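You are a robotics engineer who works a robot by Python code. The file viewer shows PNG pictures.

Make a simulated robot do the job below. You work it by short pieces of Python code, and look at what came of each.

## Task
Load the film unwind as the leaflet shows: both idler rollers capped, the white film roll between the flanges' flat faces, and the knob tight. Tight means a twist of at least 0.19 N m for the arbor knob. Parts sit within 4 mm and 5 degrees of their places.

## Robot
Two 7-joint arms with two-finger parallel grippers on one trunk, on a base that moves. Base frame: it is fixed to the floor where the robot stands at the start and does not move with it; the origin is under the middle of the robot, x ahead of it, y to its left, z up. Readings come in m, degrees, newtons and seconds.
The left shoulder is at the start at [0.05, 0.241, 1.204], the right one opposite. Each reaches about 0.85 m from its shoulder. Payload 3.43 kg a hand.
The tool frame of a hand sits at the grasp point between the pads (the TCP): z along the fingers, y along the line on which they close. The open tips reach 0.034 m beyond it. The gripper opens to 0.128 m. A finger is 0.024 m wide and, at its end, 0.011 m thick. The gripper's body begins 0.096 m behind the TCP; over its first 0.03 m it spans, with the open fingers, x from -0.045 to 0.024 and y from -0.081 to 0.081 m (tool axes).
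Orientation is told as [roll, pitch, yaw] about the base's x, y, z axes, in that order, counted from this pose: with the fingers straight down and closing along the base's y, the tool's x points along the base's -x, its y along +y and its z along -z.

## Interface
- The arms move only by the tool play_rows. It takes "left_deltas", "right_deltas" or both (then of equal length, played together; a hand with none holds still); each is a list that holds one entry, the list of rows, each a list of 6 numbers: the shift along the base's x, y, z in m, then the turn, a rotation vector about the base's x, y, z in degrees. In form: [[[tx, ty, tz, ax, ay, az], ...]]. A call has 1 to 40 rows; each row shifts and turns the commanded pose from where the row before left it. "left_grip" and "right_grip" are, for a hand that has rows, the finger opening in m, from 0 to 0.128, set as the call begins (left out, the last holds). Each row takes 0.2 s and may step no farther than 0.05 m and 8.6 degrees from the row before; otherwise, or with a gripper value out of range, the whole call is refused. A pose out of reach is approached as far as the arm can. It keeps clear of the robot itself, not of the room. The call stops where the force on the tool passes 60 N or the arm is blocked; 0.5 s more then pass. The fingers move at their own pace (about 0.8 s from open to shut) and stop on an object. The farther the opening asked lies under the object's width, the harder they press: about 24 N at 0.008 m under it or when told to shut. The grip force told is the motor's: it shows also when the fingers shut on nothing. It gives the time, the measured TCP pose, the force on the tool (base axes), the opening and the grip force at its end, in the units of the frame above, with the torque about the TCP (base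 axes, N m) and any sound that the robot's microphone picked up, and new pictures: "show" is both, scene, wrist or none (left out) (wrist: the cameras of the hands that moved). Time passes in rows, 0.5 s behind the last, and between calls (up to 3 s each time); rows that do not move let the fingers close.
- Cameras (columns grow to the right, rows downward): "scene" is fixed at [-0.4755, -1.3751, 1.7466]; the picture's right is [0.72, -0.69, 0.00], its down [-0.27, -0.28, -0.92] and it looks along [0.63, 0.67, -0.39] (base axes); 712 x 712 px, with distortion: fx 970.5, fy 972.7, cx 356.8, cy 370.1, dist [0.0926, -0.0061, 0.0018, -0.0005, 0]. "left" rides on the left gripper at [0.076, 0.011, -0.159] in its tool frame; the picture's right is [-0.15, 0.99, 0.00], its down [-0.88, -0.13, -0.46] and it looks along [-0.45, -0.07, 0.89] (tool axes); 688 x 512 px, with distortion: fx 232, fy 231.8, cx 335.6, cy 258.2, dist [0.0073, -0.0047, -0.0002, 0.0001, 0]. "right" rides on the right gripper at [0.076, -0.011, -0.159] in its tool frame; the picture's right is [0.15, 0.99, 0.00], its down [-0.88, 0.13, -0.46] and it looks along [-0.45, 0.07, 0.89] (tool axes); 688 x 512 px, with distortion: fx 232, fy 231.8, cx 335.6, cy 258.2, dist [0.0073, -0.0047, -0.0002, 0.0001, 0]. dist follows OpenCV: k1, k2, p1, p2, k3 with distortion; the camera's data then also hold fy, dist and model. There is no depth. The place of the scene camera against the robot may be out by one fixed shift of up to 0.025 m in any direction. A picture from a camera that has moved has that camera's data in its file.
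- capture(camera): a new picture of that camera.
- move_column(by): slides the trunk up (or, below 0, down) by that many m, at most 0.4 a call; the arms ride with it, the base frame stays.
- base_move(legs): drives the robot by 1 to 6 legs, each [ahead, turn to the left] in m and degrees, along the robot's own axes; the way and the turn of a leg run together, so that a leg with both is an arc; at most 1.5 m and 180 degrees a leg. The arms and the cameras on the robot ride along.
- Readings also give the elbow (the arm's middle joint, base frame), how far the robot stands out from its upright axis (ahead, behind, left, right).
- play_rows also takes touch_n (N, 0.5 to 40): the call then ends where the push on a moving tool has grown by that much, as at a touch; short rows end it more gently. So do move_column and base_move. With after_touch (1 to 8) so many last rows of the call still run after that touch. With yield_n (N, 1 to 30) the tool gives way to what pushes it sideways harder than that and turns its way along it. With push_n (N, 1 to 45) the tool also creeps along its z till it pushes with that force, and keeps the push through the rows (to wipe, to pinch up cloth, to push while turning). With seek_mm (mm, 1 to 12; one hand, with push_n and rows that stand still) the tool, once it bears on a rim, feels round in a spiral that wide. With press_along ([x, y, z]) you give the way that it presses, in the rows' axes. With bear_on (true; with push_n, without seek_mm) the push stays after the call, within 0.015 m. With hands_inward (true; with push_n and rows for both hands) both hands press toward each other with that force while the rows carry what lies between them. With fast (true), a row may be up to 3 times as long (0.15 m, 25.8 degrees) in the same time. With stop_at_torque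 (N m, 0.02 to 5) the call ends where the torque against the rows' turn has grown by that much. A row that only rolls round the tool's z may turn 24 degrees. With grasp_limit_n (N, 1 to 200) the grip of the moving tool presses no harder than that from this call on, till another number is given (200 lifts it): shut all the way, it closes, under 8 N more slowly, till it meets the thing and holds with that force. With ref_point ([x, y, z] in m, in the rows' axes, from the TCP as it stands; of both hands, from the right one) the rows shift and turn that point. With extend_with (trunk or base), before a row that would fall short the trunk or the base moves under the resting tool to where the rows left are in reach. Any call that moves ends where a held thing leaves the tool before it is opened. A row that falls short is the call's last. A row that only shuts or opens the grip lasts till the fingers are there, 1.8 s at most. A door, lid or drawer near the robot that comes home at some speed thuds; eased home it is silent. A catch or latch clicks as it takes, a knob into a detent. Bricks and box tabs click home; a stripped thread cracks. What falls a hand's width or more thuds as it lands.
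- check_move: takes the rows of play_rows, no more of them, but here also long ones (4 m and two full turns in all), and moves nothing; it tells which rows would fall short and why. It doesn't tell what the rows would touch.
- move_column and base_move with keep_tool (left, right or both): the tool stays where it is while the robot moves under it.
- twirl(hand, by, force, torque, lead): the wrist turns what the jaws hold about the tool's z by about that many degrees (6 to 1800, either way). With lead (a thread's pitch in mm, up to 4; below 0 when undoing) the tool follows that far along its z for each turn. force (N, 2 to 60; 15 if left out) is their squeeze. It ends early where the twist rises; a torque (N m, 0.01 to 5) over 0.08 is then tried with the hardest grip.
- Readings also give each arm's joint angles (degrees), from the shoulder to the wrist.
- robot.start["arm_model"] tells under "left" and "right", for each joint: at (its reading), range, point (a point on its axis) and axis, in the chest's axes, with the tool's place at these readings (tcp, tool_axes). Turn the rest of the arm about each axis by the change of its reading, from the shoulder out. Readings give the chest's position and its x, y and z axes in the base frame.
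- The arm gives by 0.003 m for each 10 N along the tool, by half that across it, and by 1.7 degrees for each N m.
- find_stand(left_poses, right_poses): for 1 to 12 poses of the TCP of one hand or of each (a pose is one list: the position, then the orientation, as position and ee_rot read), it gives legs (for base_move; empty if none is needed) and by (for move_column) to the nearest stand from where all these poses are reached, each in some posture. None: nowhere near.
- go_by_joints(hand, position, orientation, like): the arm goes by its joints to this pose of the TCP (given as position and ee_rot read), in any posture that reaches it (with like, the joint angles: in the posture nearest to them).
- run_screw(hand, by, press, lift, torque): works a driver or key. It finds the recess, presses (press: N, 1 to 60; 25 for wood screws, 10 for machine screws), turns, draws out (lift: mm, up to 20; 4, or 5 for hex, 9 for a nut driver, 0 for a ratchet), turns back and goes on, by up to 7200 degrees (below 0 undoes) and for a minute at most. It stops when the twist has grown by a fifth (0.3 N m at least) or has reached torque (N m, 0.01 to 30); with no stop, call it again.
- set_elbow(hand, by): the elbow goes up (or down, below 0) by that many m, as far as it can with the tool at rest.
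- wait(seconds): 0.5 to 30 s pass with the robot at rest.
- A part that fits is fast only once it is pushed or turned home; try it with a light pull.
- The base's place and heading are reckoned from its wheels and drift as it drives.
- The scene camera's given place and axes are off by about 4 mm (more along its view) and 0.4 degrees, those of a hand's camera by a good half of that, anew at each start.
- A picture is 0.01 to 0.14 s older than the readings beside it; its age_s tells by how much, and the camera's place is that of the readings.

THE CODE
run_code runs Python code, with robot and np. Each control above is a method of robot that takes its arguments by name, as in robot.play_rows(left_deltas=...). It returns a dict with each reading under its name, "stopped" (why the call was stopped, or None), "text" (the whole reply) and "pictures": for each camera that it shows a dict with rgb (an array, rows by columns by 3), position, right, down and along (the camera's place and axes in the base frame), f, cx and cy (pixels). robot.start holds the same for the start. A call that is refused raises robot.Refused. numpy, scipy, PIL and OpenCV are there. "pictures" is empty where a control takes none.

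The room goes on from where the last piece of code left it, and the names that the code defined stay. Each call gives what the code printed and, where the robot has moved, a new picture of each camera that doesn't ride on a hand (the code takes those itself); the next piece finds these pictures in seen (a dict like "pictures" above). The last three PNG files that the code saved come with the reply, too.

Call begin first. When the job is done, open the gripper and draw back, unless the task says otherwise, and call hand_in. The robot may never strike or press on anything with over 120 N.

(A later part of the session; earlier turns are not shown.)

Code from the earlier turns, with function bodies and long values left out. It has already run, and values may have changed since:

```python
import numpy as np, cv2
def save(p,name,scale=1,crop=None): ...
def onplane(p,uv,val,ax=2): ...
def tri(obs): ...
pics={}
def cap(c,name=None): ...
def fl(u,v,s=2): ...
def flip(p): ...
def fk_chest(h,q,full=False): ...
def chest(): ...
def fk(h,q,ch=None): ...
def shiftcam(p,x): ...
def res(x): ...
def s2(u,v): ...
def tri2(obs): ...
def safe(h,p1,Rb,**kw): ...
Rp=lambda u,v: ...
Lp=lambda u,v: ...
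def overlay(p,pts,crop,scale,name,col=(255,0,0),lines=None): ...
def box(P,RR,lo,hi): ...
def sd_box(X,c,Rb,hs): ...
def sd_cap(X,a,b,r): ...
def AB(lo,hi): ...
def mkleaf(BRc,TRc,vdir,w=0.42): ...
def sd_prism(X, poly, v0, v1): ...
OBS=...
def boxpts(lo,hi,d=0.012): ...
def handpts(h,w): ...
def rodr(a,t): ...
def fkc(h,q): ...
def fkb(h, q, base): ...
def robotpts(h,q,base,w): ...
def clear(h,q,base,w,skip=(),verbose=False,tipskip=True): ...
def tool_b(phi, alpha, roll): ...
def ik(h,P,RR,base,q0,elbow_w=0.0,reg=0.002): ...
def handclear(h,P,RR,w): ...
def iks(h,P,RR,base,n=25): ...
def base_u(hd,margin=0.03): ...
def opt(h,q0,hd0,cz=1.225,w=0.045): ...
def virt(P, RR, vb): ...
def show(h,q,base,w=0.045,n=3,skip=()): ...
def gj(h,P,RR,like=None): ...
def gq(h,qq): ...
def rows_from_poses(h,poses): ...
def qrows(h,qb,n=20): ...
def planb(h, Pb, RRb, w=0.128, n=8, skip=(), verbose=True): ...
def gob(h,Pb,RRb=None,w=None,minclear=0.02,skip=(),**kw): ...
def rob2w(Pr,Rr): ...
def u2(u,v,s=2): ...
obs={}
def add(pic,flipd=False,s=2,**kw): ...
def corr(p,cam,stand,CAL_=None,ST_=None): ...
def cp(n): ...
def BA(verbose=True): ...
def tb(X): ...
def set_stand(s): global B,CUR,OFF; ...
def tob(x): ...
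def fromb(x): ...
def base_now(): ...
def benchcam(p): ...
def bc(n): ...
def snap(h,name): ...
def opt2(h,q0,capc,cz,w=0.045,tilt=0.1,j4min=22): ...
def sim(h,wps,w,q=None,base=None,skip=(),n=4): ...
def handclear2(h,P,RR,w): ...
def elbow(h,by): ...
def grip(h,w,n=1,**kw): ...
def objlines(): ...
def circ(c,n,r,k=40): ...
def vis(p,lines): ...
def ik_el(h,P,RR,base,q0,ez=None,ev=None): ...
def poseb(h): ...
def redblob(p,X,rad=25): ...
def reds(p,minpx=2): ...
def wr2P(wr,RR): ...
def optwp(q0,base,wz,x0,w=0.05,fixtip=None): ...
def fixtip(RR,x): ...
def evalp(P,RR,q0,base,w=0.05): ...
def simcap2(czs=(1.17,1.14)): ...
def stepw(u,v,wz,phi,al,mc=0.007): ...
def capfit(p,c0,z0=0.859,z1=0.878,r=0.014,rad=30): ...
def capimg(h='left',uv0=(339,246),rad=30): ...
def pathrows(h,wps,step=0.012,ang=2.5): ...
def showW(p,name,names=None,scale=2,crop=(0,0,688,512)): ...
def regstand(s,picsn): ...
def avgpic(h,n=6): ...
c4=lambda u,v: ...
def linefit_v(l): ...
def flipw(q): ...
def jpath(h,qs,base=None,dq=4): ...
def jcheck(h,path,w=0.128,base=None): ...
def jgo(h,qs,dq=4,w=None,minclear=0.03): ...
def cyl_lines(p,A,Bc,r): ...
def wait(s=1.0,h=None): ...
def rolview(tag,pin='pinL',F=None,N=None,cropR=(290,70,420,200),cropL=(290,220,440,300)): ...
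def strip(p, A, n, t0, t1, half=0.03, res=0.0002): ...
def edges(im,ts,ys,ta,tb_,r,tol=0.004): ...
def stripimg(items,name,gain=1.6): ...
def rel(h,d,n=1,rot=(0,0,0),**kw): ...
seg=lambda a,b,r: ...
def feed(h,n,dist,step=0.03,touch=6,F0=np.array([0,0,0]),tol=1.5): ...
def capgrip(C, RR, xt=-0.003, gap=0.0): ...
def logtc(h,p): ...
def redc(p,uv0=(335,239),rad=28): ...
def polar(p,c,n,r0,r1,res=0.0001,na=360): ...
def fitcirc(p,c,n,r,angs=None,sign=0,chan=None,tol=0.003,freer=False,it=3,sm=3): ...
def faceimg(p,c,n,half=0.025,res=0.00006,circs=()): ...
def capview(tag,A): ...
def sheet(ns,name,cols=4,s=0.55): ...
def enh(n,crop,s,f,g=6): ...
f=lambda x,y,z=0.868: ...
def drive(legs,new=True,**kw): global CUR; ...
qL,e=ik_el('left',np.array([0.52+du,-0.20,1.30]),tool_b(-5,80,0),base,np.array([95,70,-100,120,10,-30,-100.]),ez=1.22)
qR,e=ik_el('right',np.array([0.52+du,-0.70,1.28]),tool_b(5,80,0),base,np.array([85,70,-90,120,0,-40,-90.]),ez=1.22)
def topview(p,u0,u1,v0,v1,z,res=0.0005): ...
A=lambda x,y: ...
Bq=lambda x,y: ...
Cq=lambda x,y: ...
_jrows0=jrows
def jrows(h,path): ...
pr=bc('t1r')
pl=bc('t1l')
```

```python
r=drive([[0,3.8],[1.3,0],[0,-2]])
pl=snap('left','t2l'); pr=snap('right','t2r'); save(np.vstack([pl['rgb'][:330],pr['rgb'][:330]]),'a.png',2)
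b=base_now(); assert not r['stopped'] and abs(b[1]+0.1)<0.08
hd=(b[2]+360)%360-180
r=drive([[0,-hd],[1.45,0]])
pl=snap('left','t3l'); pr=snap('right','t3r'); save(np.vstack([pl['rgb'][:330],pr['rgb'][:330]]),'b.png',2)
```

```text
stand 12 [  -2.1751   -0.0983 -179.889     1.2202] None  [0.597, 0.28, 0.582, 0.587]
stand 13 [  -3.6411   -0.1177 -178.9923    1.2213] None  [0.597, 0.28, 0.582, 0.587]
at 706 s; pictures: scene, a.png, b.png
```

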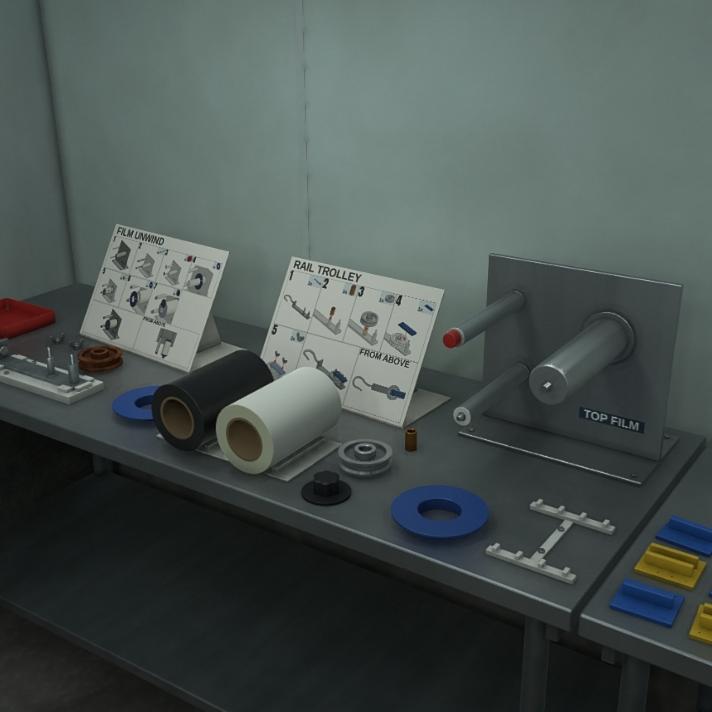

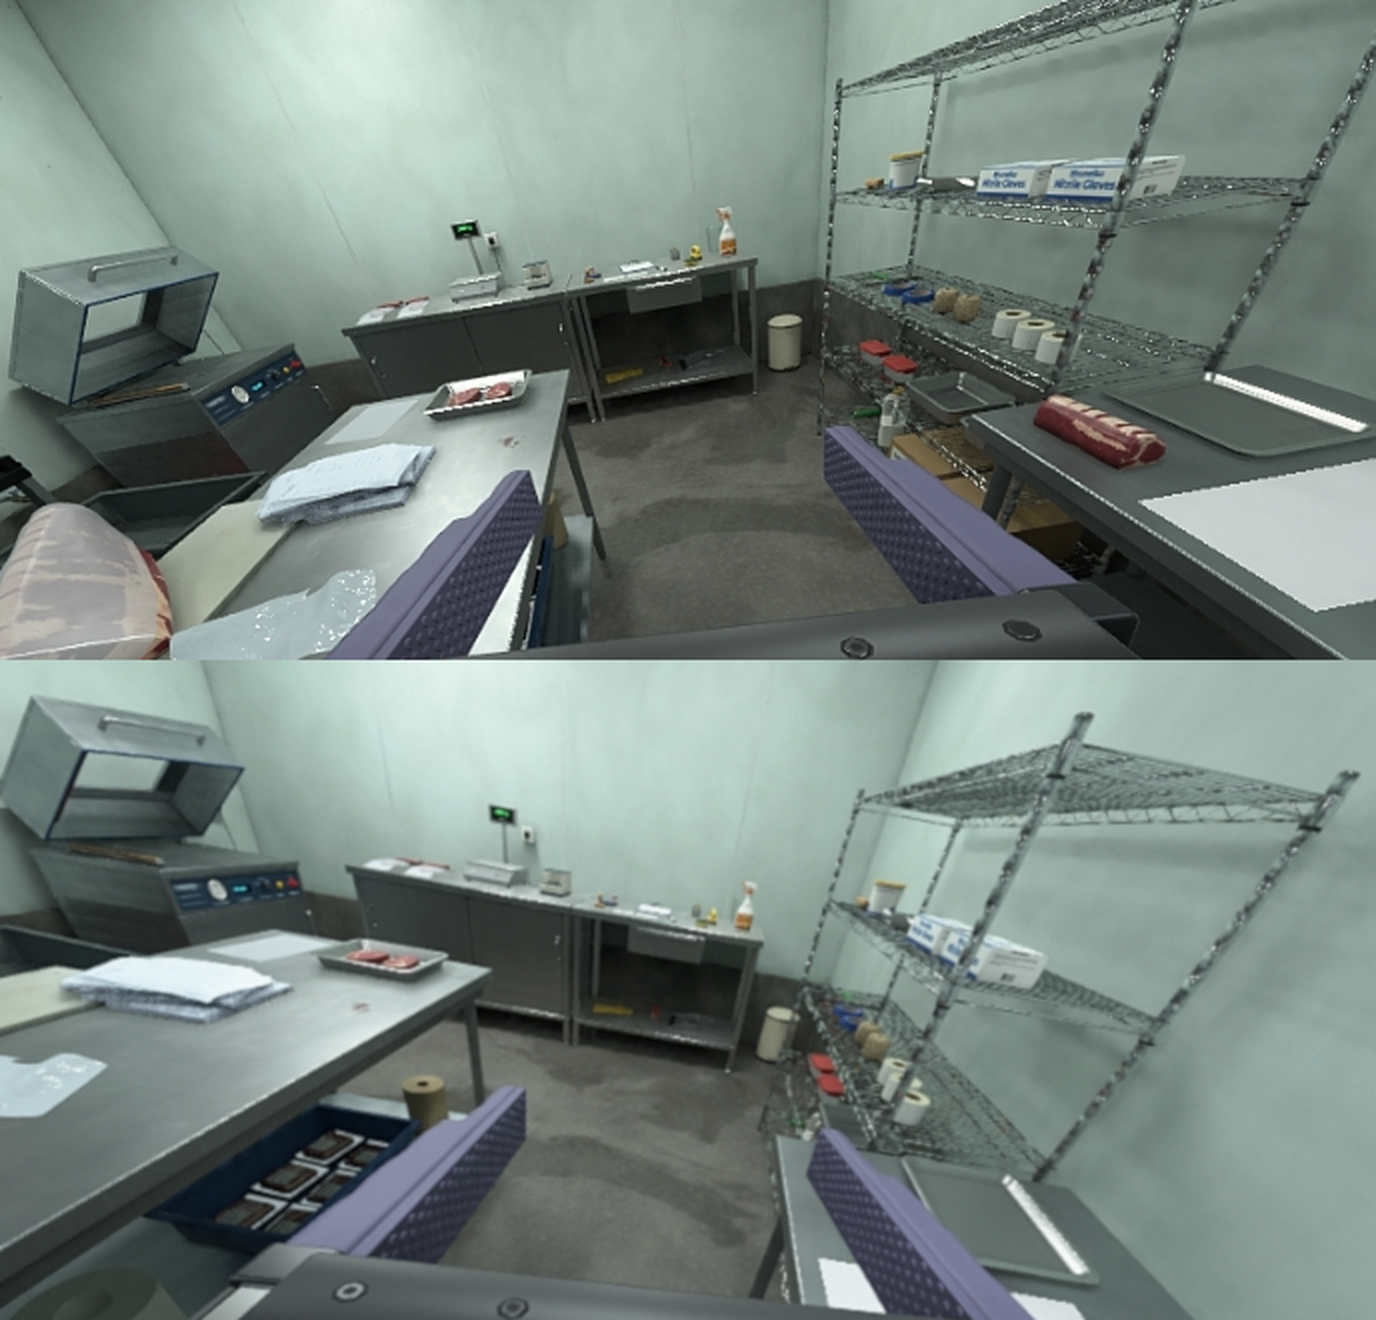

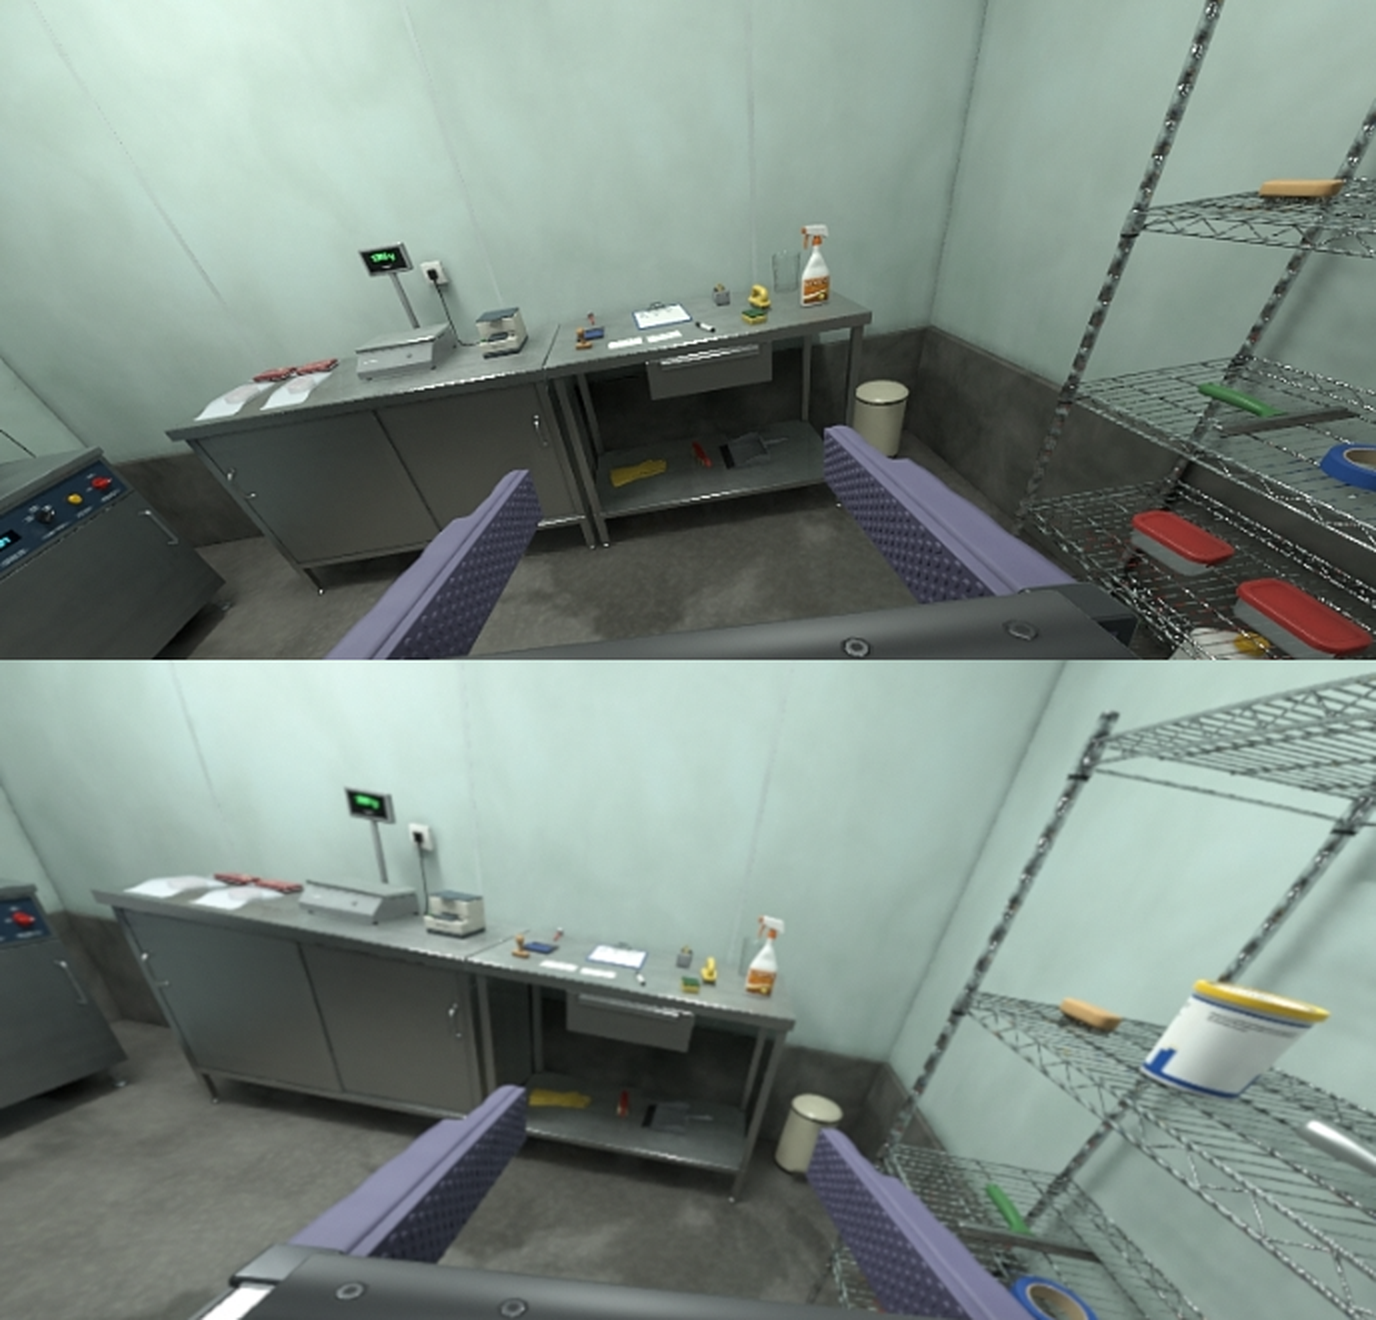

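```python
r=drive([[0.9,0]])
b=base_now(); assert not r['stopped']
r=drive([[0,65]])
pl=snap('left','t4l'); pr=snap('right','t4r'); save(np.vstack([pl['rgb'][:330],pr['rgb'][:330]]),'a.png',2)
r=drive([[0,55]])
pl=snap('left','t5l'); pr=snap('right','t5r'); save(np.vstack([pl['rgb'][:330],pr['rgb'][:330]]),'b.png',2)
```

```text
stand 14 [  -4.5435   -0.1271 -178.9575    1.2217] None  [0.598, 0.28, 0.582, 0.587]
stand 15 [  -4.5434   -0.1271 -114.5048    1.2217] None  [0.597, 0.28, 0.582, 0.588]
stand 16 [ -4.5431  -0.1271 -61.228    1.2217] None  [0.597, 0.28, 0.582, 0.587]
at 717 s; pictures: scene, a.png, b.png
```

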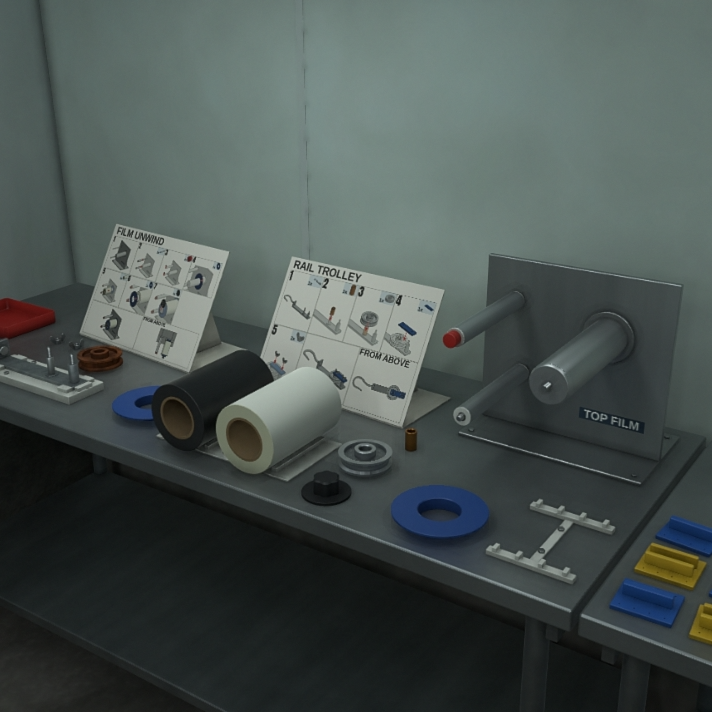

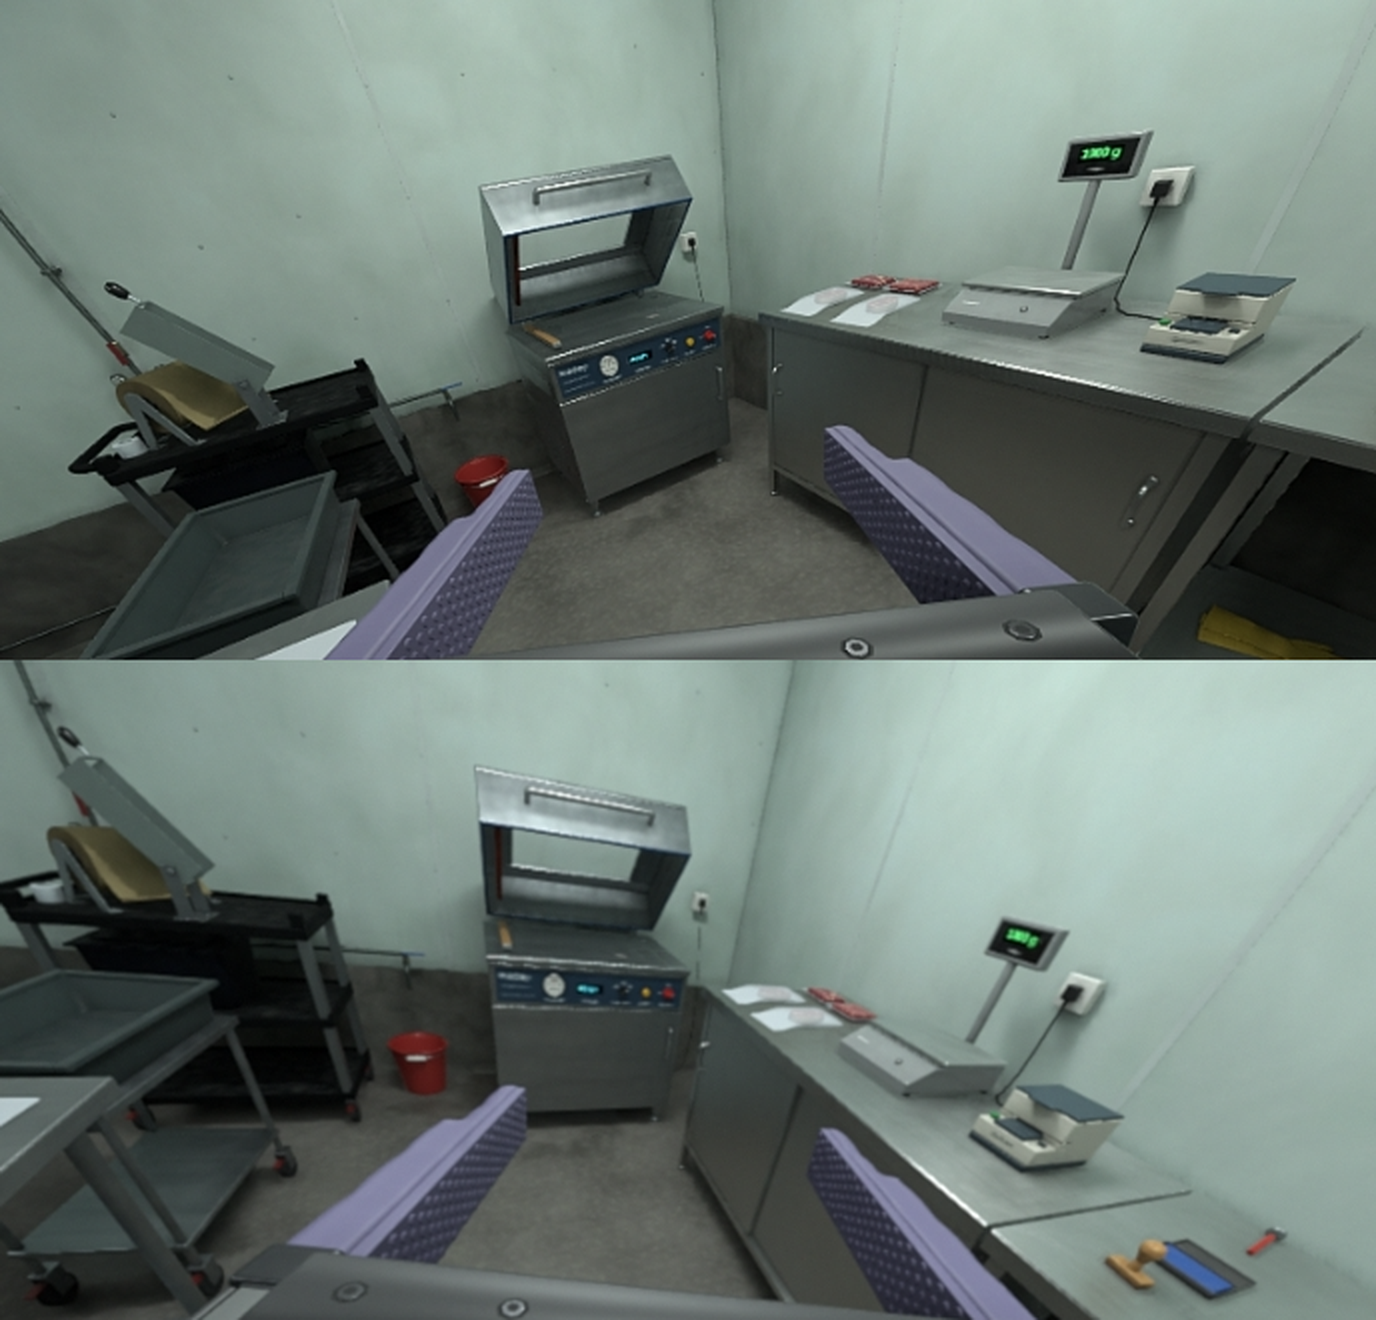

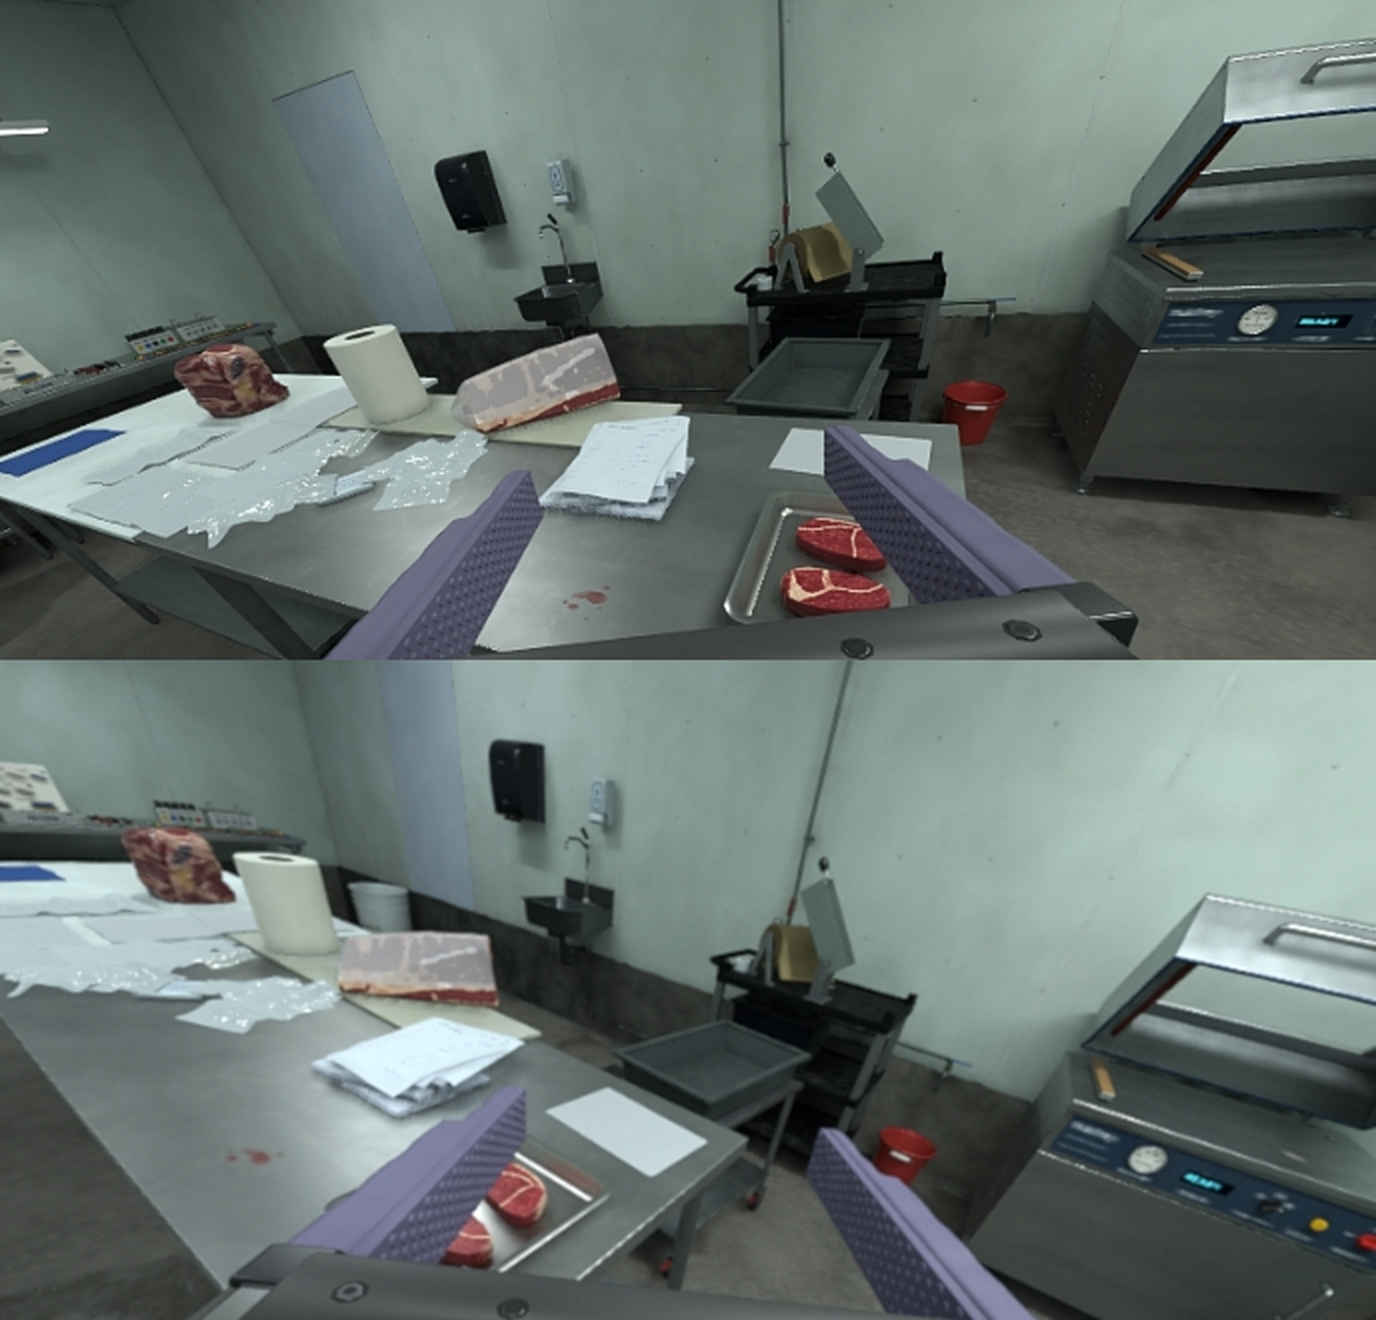

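```python
r=drive([[0,61.5]])
pl=snap('left','t6l'); pr=snap('right','t6r'); save(np.vstack([pl['rgb'][:330],pr['rgb'][:330]]),'a.png',2)
P,RR=poseb('left'); print(P,base_now())
wr=P-RR[:,2]*0.236
Rl=tool_b(65,68,0); q=sim('left',[(wr2P(wr+[-0.03,-0.05,-0.1],Rl),Rl)],0.128)
```

```text
stand 17 [-4.5432 -0.127  -0.0059  1.2217] None  [0.596, 0.28, 0.582, 0.587]
[-3.993   0.1213  1.2999] (-4.543211544643937, -0.12699621085696008, -0.0058990657750921755, 1.2217)
[-4.1624  0.2877  1.1512] (1.0, 'table', 'tip') e 0.0   [ 142.   48. -142.  141.   63. -115.  -40.] elb [-4.3482  0.3373  1.3819] [('table', 1.0, 'tip'), ('floor', 1.127, 'tip'), ('black', 4.517, 'tip')]
at 720 s; pictures: scene, a.png
```

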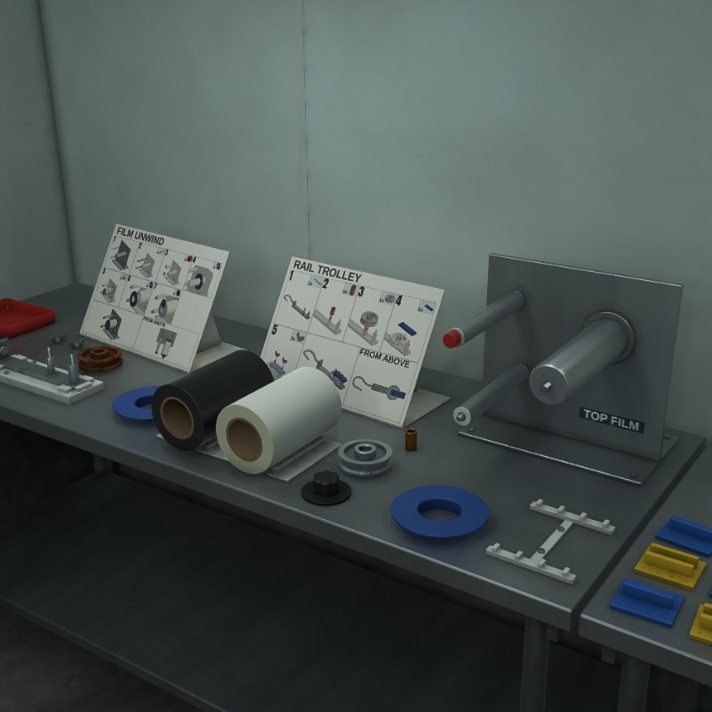

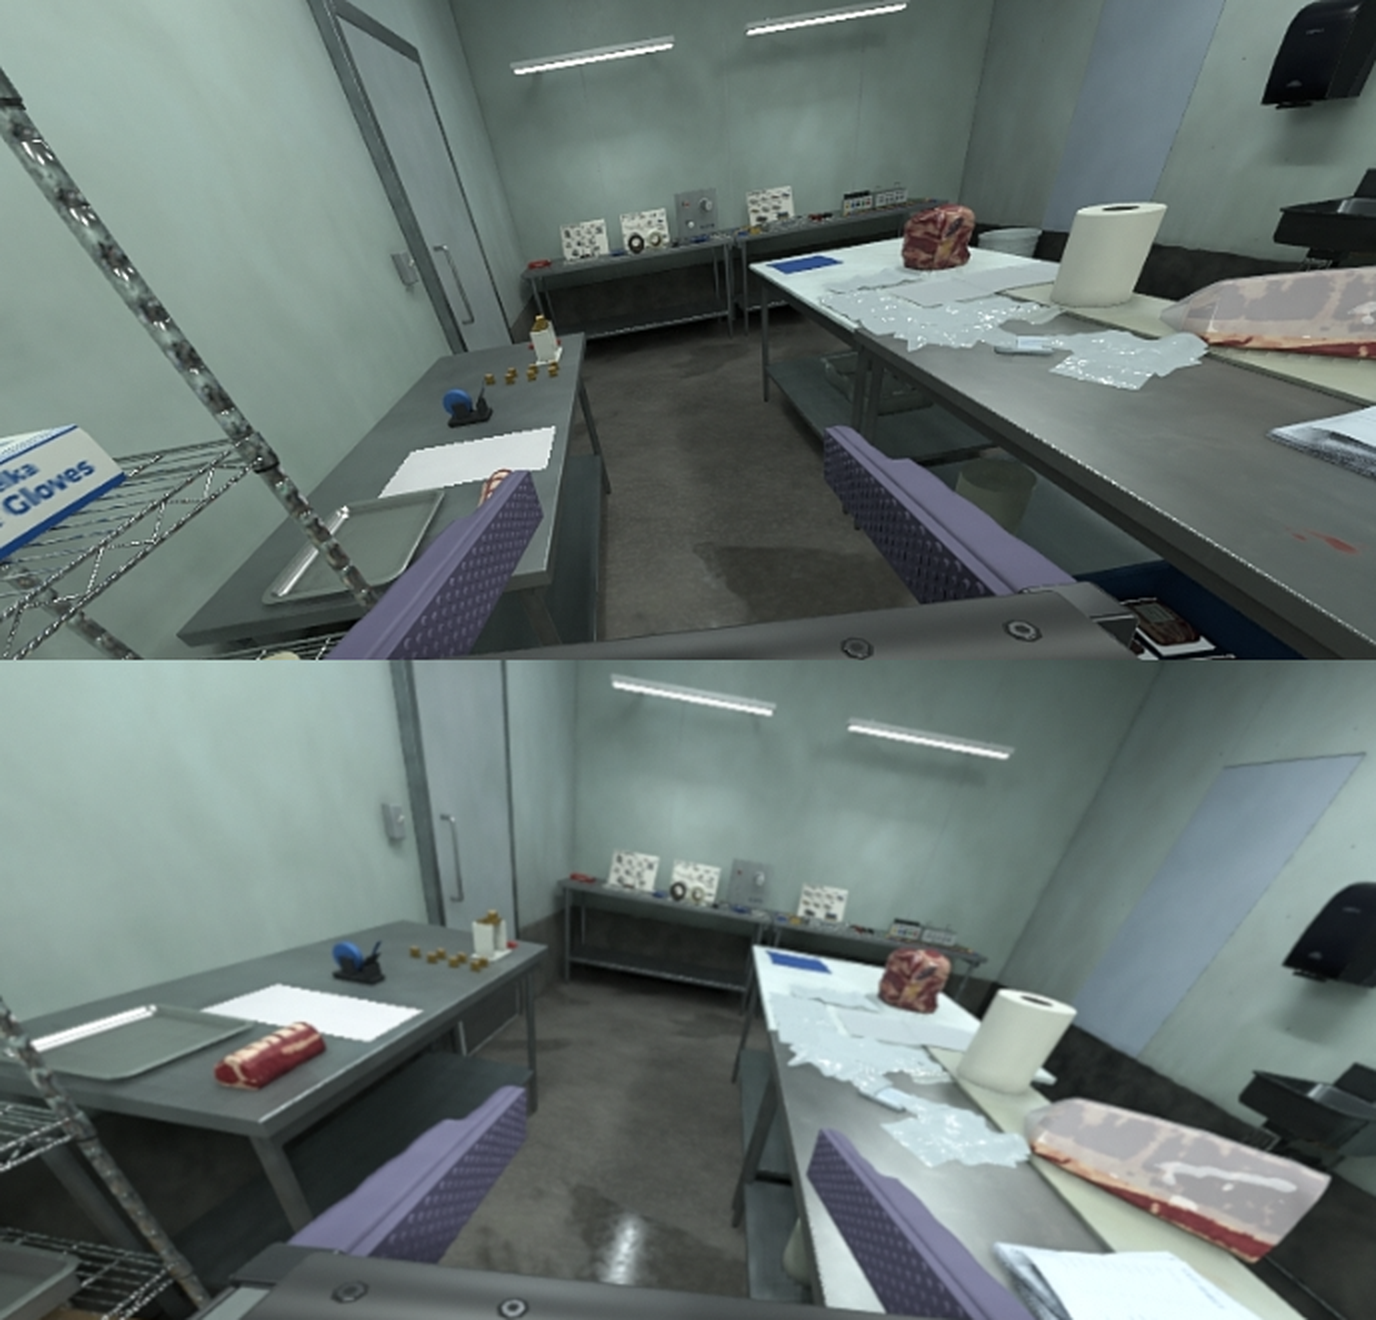

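```python
p2,p2r,p6,p6r,p4,p4r,p5,p5r=[bc(k) for k in('t2l','t2r','t6l','t6r','t4l','t4r','t5l','t5r')]
def quad(p,uvs,z,dy=0):
    X=[onplane(p,u2(x,y-dy),z) for x,y in uvs]; print(np.round(np.array(X)[:,:2],3).tolist(),[round(float(np.linalg.norm(X[i]-X[(i+1)%len(X)])),3) for i in range(len(X))])
quad(p2,[(1100,393),(1215,370),(1385,436),(1255,459)],0.885)
quad(p6,[(258,603),(345,503),(447,488),(408,580)],0.885)
print('lug',tri([(p5,u2(722,402)),(p5r,u2(612,1055-660))]),tri([(p5,u2(785,338)),(p5r,u2(725,1021-660))]),tri([(p5,u2(890,340)),(p5r,u2(812,1056-660)),(p4,u2(335,472)),(p4r,u2(218,984-660))]))
for z in(0.75,0.8,0.85,0.9): quad(p5,[(722,402),(785,338),(890,340),(856,413)],z)
quad(p5,[(1146,250),(1198,279)],0.93)
save(pics['t6l'],'a.png',8,(380,150,500,240)); save(pics['t1r'],'b.png',5,(0,240,200,400)); save(pics['t5l'],'c.png',6,(340,140,480,240))
```

```text
[[-3.475, 0.621], [-3.493, 0.897], [-3.175, 0.868], [-3.173, 0.632]] [0.276, 0.318, 0.236, 0.303]
[[-3.482, 0.887], [-3.162, 0.879], [-3.173, 0.632], [-3.489, 0.61]] [0.32, 0.247, 0.316, 0.277]
lug (array([-3.6247, -1.7469,  0.7604]), [array([0.2, 1.3]), array([ 0.2, -1.3])]) (array([-3.6964, -2.3765,  0.7732]), [array([0.1, 0.8]), array([ 0.2, -0.7])]) (array([-4.1033, -2.3261,  0.7727]), [array([0., 1.]), array([-0.7, -0.1]), array([0.4, 0. ]), array([ 0.1, -1.6])])
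[[-3.609, -1.789], [-3.676, -2.472], [-4.101, -2.423], [-4.045, -1.748]] [0.686, 0.428, 0.677, 0.438]
[[-3.649, -1.68], [-3.71, -2.31], [-4.103, -2.265], [-4.051, -1.642]] [0.633, 0.395, 0.625, 0.404]
[[-3.688, -1.571], [-3.745, -2.148], [-4.105, -2.107], [-4.058, -1.536]] [0.581, 0.363, 0.573, 0.371]
[[-3.728, -1.461], [-3.78, -1.987], [-4.107, -1.949], [-4.064, -1.429]] [0.528, 0.33, 0.521, 0.337]
[[-4.923, -2.85], [-4.926, -2.386]] [0.464, 0.464]
at 720 s; pictures: a.png, b.png, c.png
```

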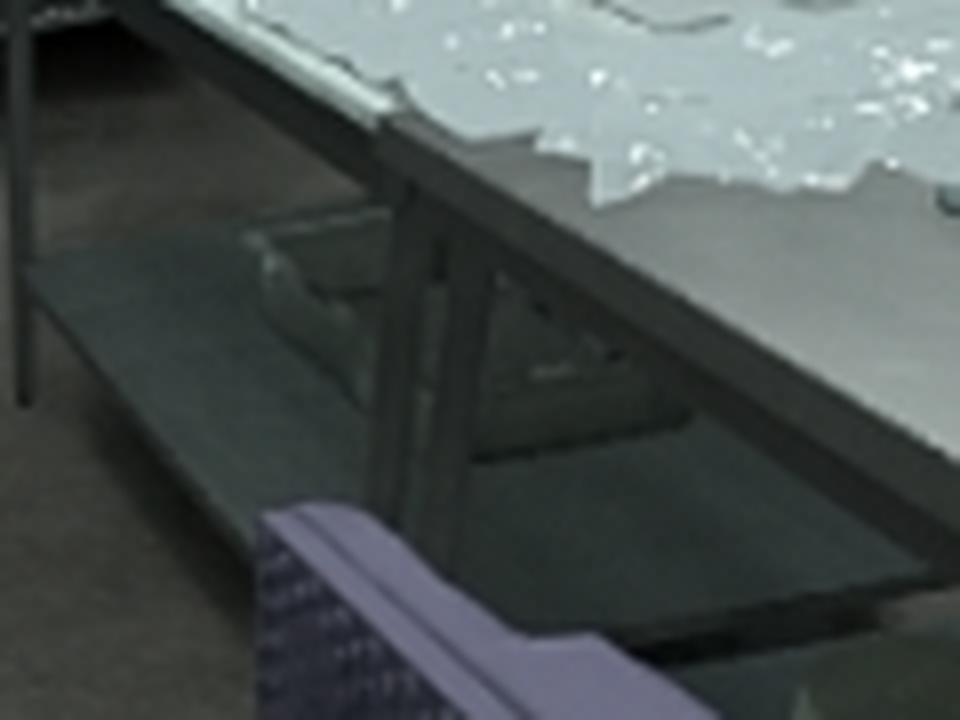

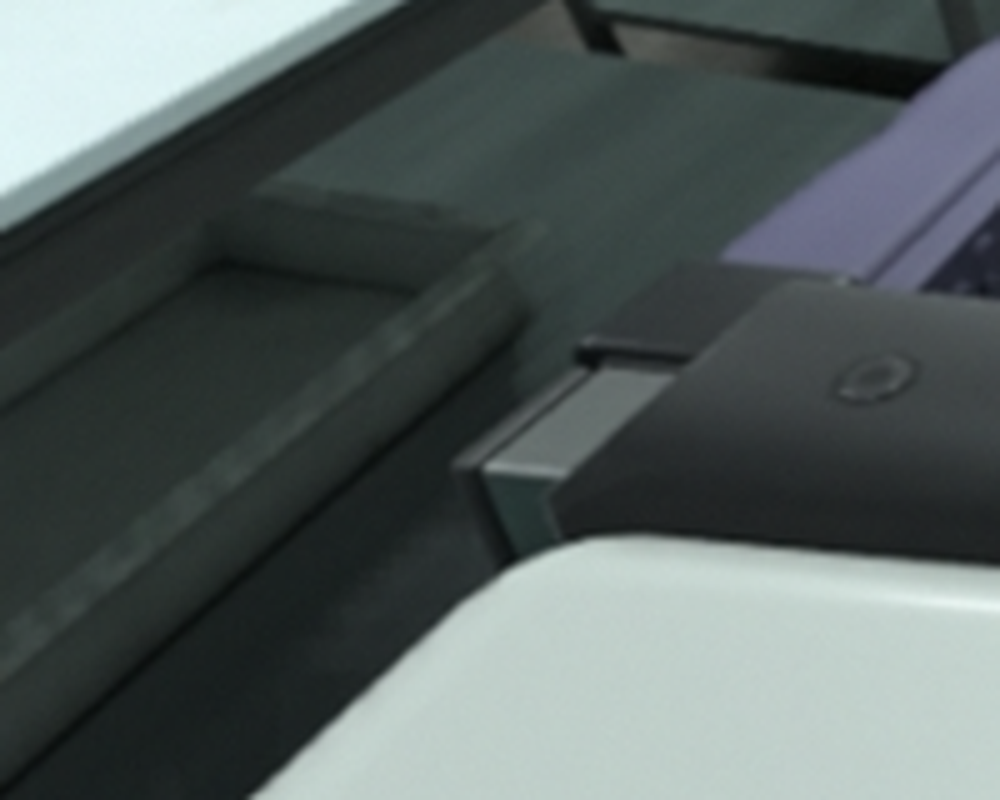

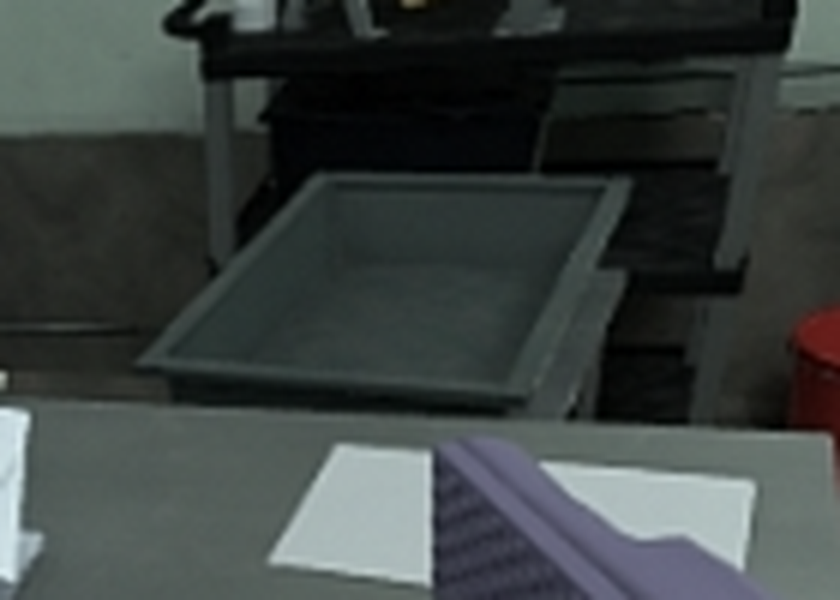

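```python
r=drive([[0,0.5],[1.2,0]])
r=drive([[0,-base_now()[2]+1.0],[1.1,0]])
pr=snap('right','t7r'); pl=snap('left','t7l'); save(np.vstack([pl['rgb'][:330],pr['rgb'][:330]]),'a.png',2)
pr=bc('t7r'); pl=bc('t7l')
print(poseb('right')[0])
```

```text
stand 18 [-3.3674 -0.1092  1.3135  1.222 ] None  [0.596, 0.28, 0.582, 0.587]
stand 19 [-2.2778 -0.0843  0.656   1.2216] None  [0.597, 0.28, 0.582, 0.588]
[-1.7206 -0.3282  1.2814]
at 733 s; pictures: scene, a.png
```

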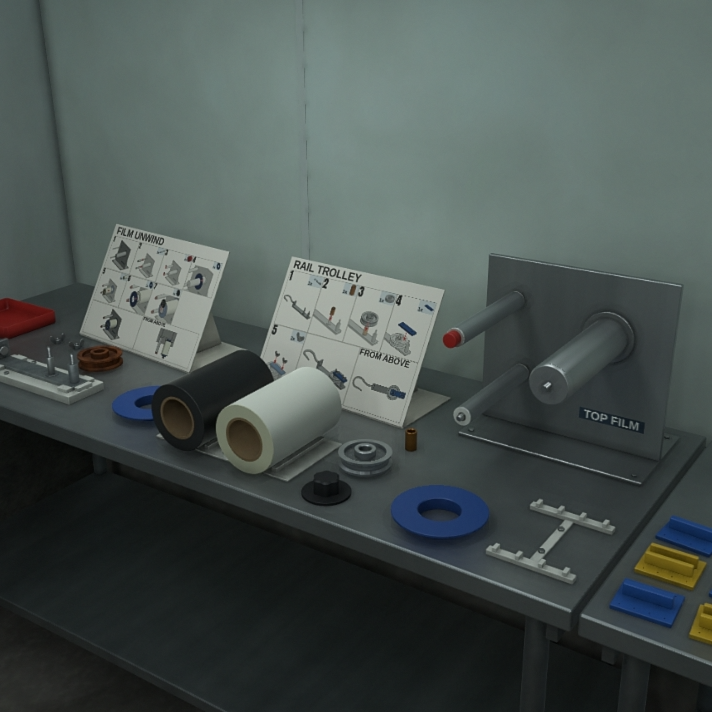

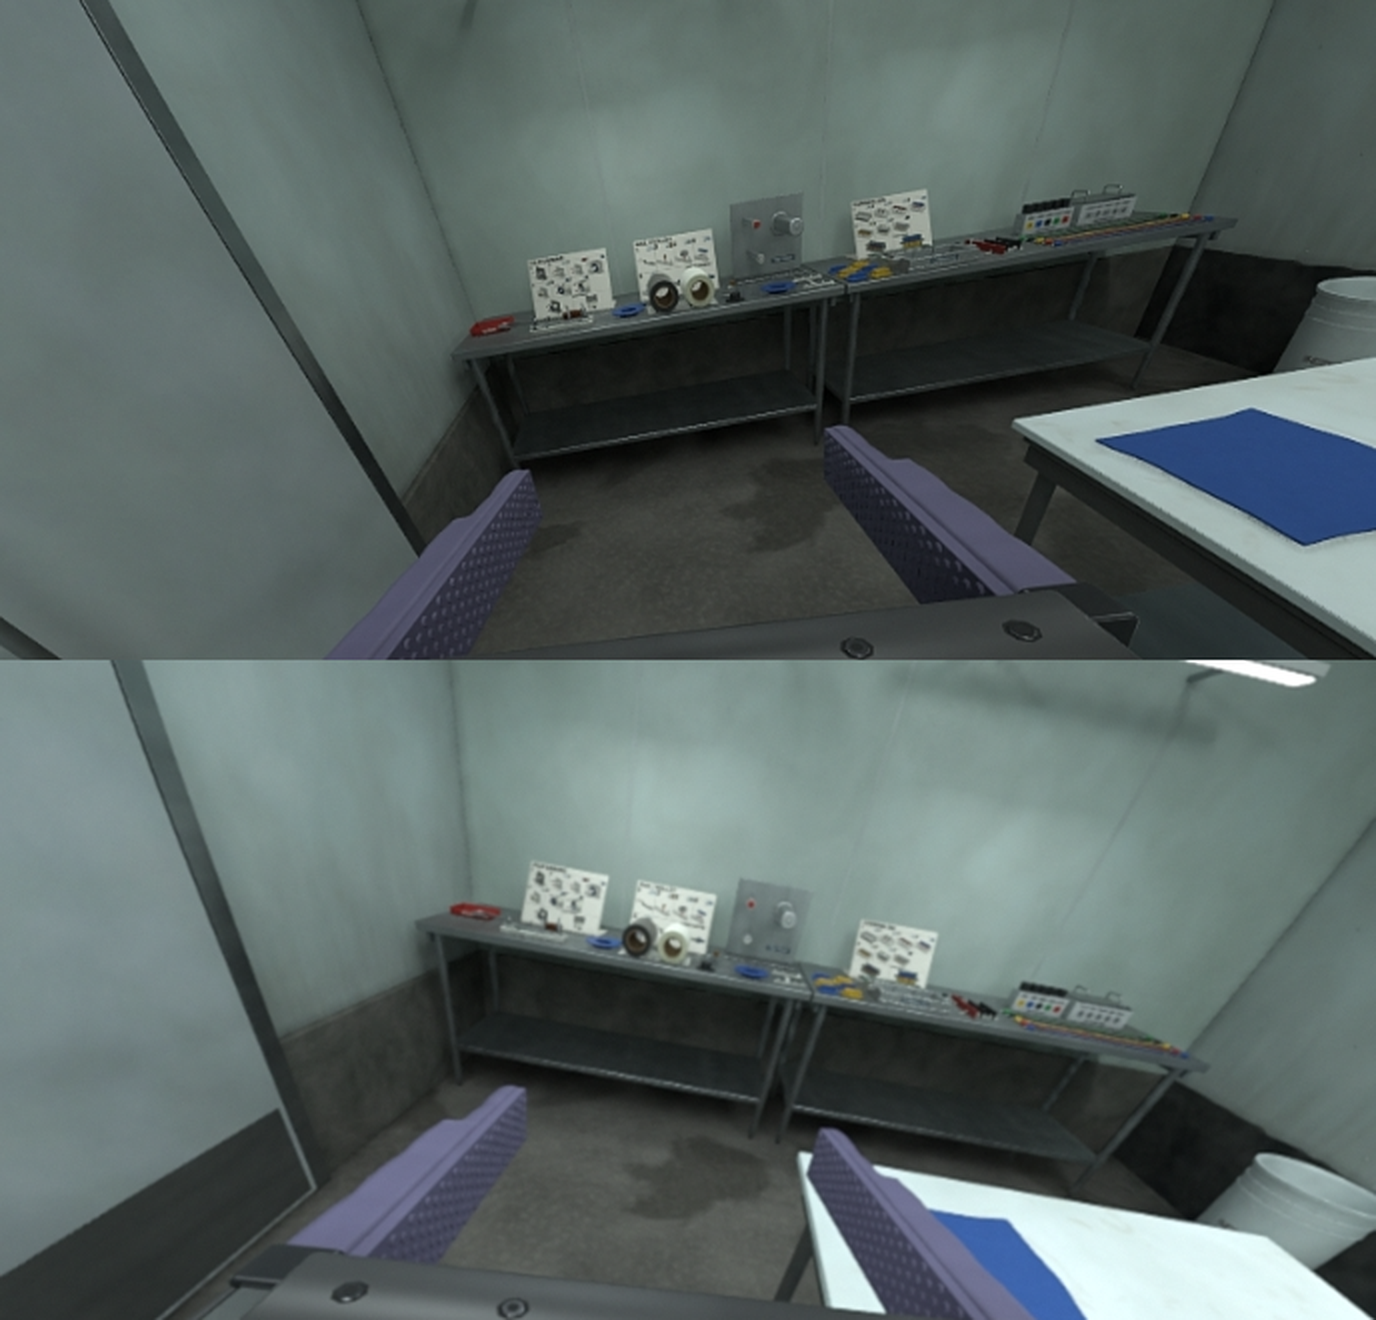

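```python
add('t7l',plateTL=(729,205),plateTR=(803,194),leaf1TR=(605,249),leaf2TL=(632,241),leaf2TR=(711,229))
add('t7r',plateTL=(740,879-660),plateTR=(812,891-660),leaf1TR=(609,875-660),leaf2TL=(637,880-660),leaf2TR=(717,894-660))
regstand(CUR,['t7l','t7r'])
for k in('t7l','t7r'):
    for n in obs: obs[n].pop(k,None)
pl=bc('t7l'); print(onplane(pl,u2(1012,423),0.9),onplane(pl,u2(1376,655),0.9))
OBS['cut']=lambda X:sd_box(X,*AB([-4.16,-1.45,0.79],[-1.0,-0.55,0.92]))
OBS['side']=lambda X:sd_box(X,*AB([-3.55,0.35,0.80],[-1.86,1.1,0.88]))
q=sim('left',[([-1.72,0.0,1.1],tool_b(-35,75,0)),([-1.72,-0.2,0.82],tool_b(-70,75,0))],0.128)
```

```text
stand 19 [-0.0258 -0.0707] 0.34181772637193664 rms 0.45 (-2.3018352529322286, -0.16691434044469305, 1.1226578751403657, 1.2216)
[-1.0806 -0.6006  0.9   ] [-1.6534 -0.6071  0.9   ]
[-1.72  0.    1.1 ] (0.22, 'side', 'elbow') e 0.0   [  67.   63.  -75.  116.   35.  -21. -134.] elb [-2.116   0.3466  1.1662] [('side', 0.22, 'elbow'), ('cut', 0.498, 'tip'), ('table', 1.0, 'tip')]
[-1.72 -0.2   0.82] (0.181, 'side', 'elbow') e 0.0   [  59.   16. -105.   48.   20.   36. -133.] elb [-1.999   0.1449  1.0626] [('side', 0.212, 'elbow'), ('cut', 0.291, 'tip'), ('floor', 0.8, 'tip')]
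at 733 s; pictures: none, as the robot has not moved
```

```python
r=jgo('left',[[67,63,-75,116,30,-21,-130],[59,16,-105,48,20,36,-133]],dq=3)
p=snap('left','t8l'); im=np.clip((p['rgb'][:340]/255.)**0.7*280,0,255).astype(np.uint8); save(im,'a.png',2); print(poseb('left'))
```

```text
jplan 40 (0.179, 'side', 'elbow', array([  62.,   36.,  -92.,   78.,   24.,   11., -132.]))
   [  60.   16. -108.   48.   24.   37. -135.] elb [-1.9976  0.1463  1.0645] [('side', 0.212, 'elbow'), ('cut', 0.293, 'tip'), ('floor', 0.797, 'tip')]
(array([-1.7222, -0.1984,  0.8182]), array([[ 0.0965, -0.9384,  0.3319],
       [-0.2347, -0.3455, -0.9086],
       [ 0.9673,  0.0097, -0.2536]]))
at 741 s; pictures: scene, a.png
```

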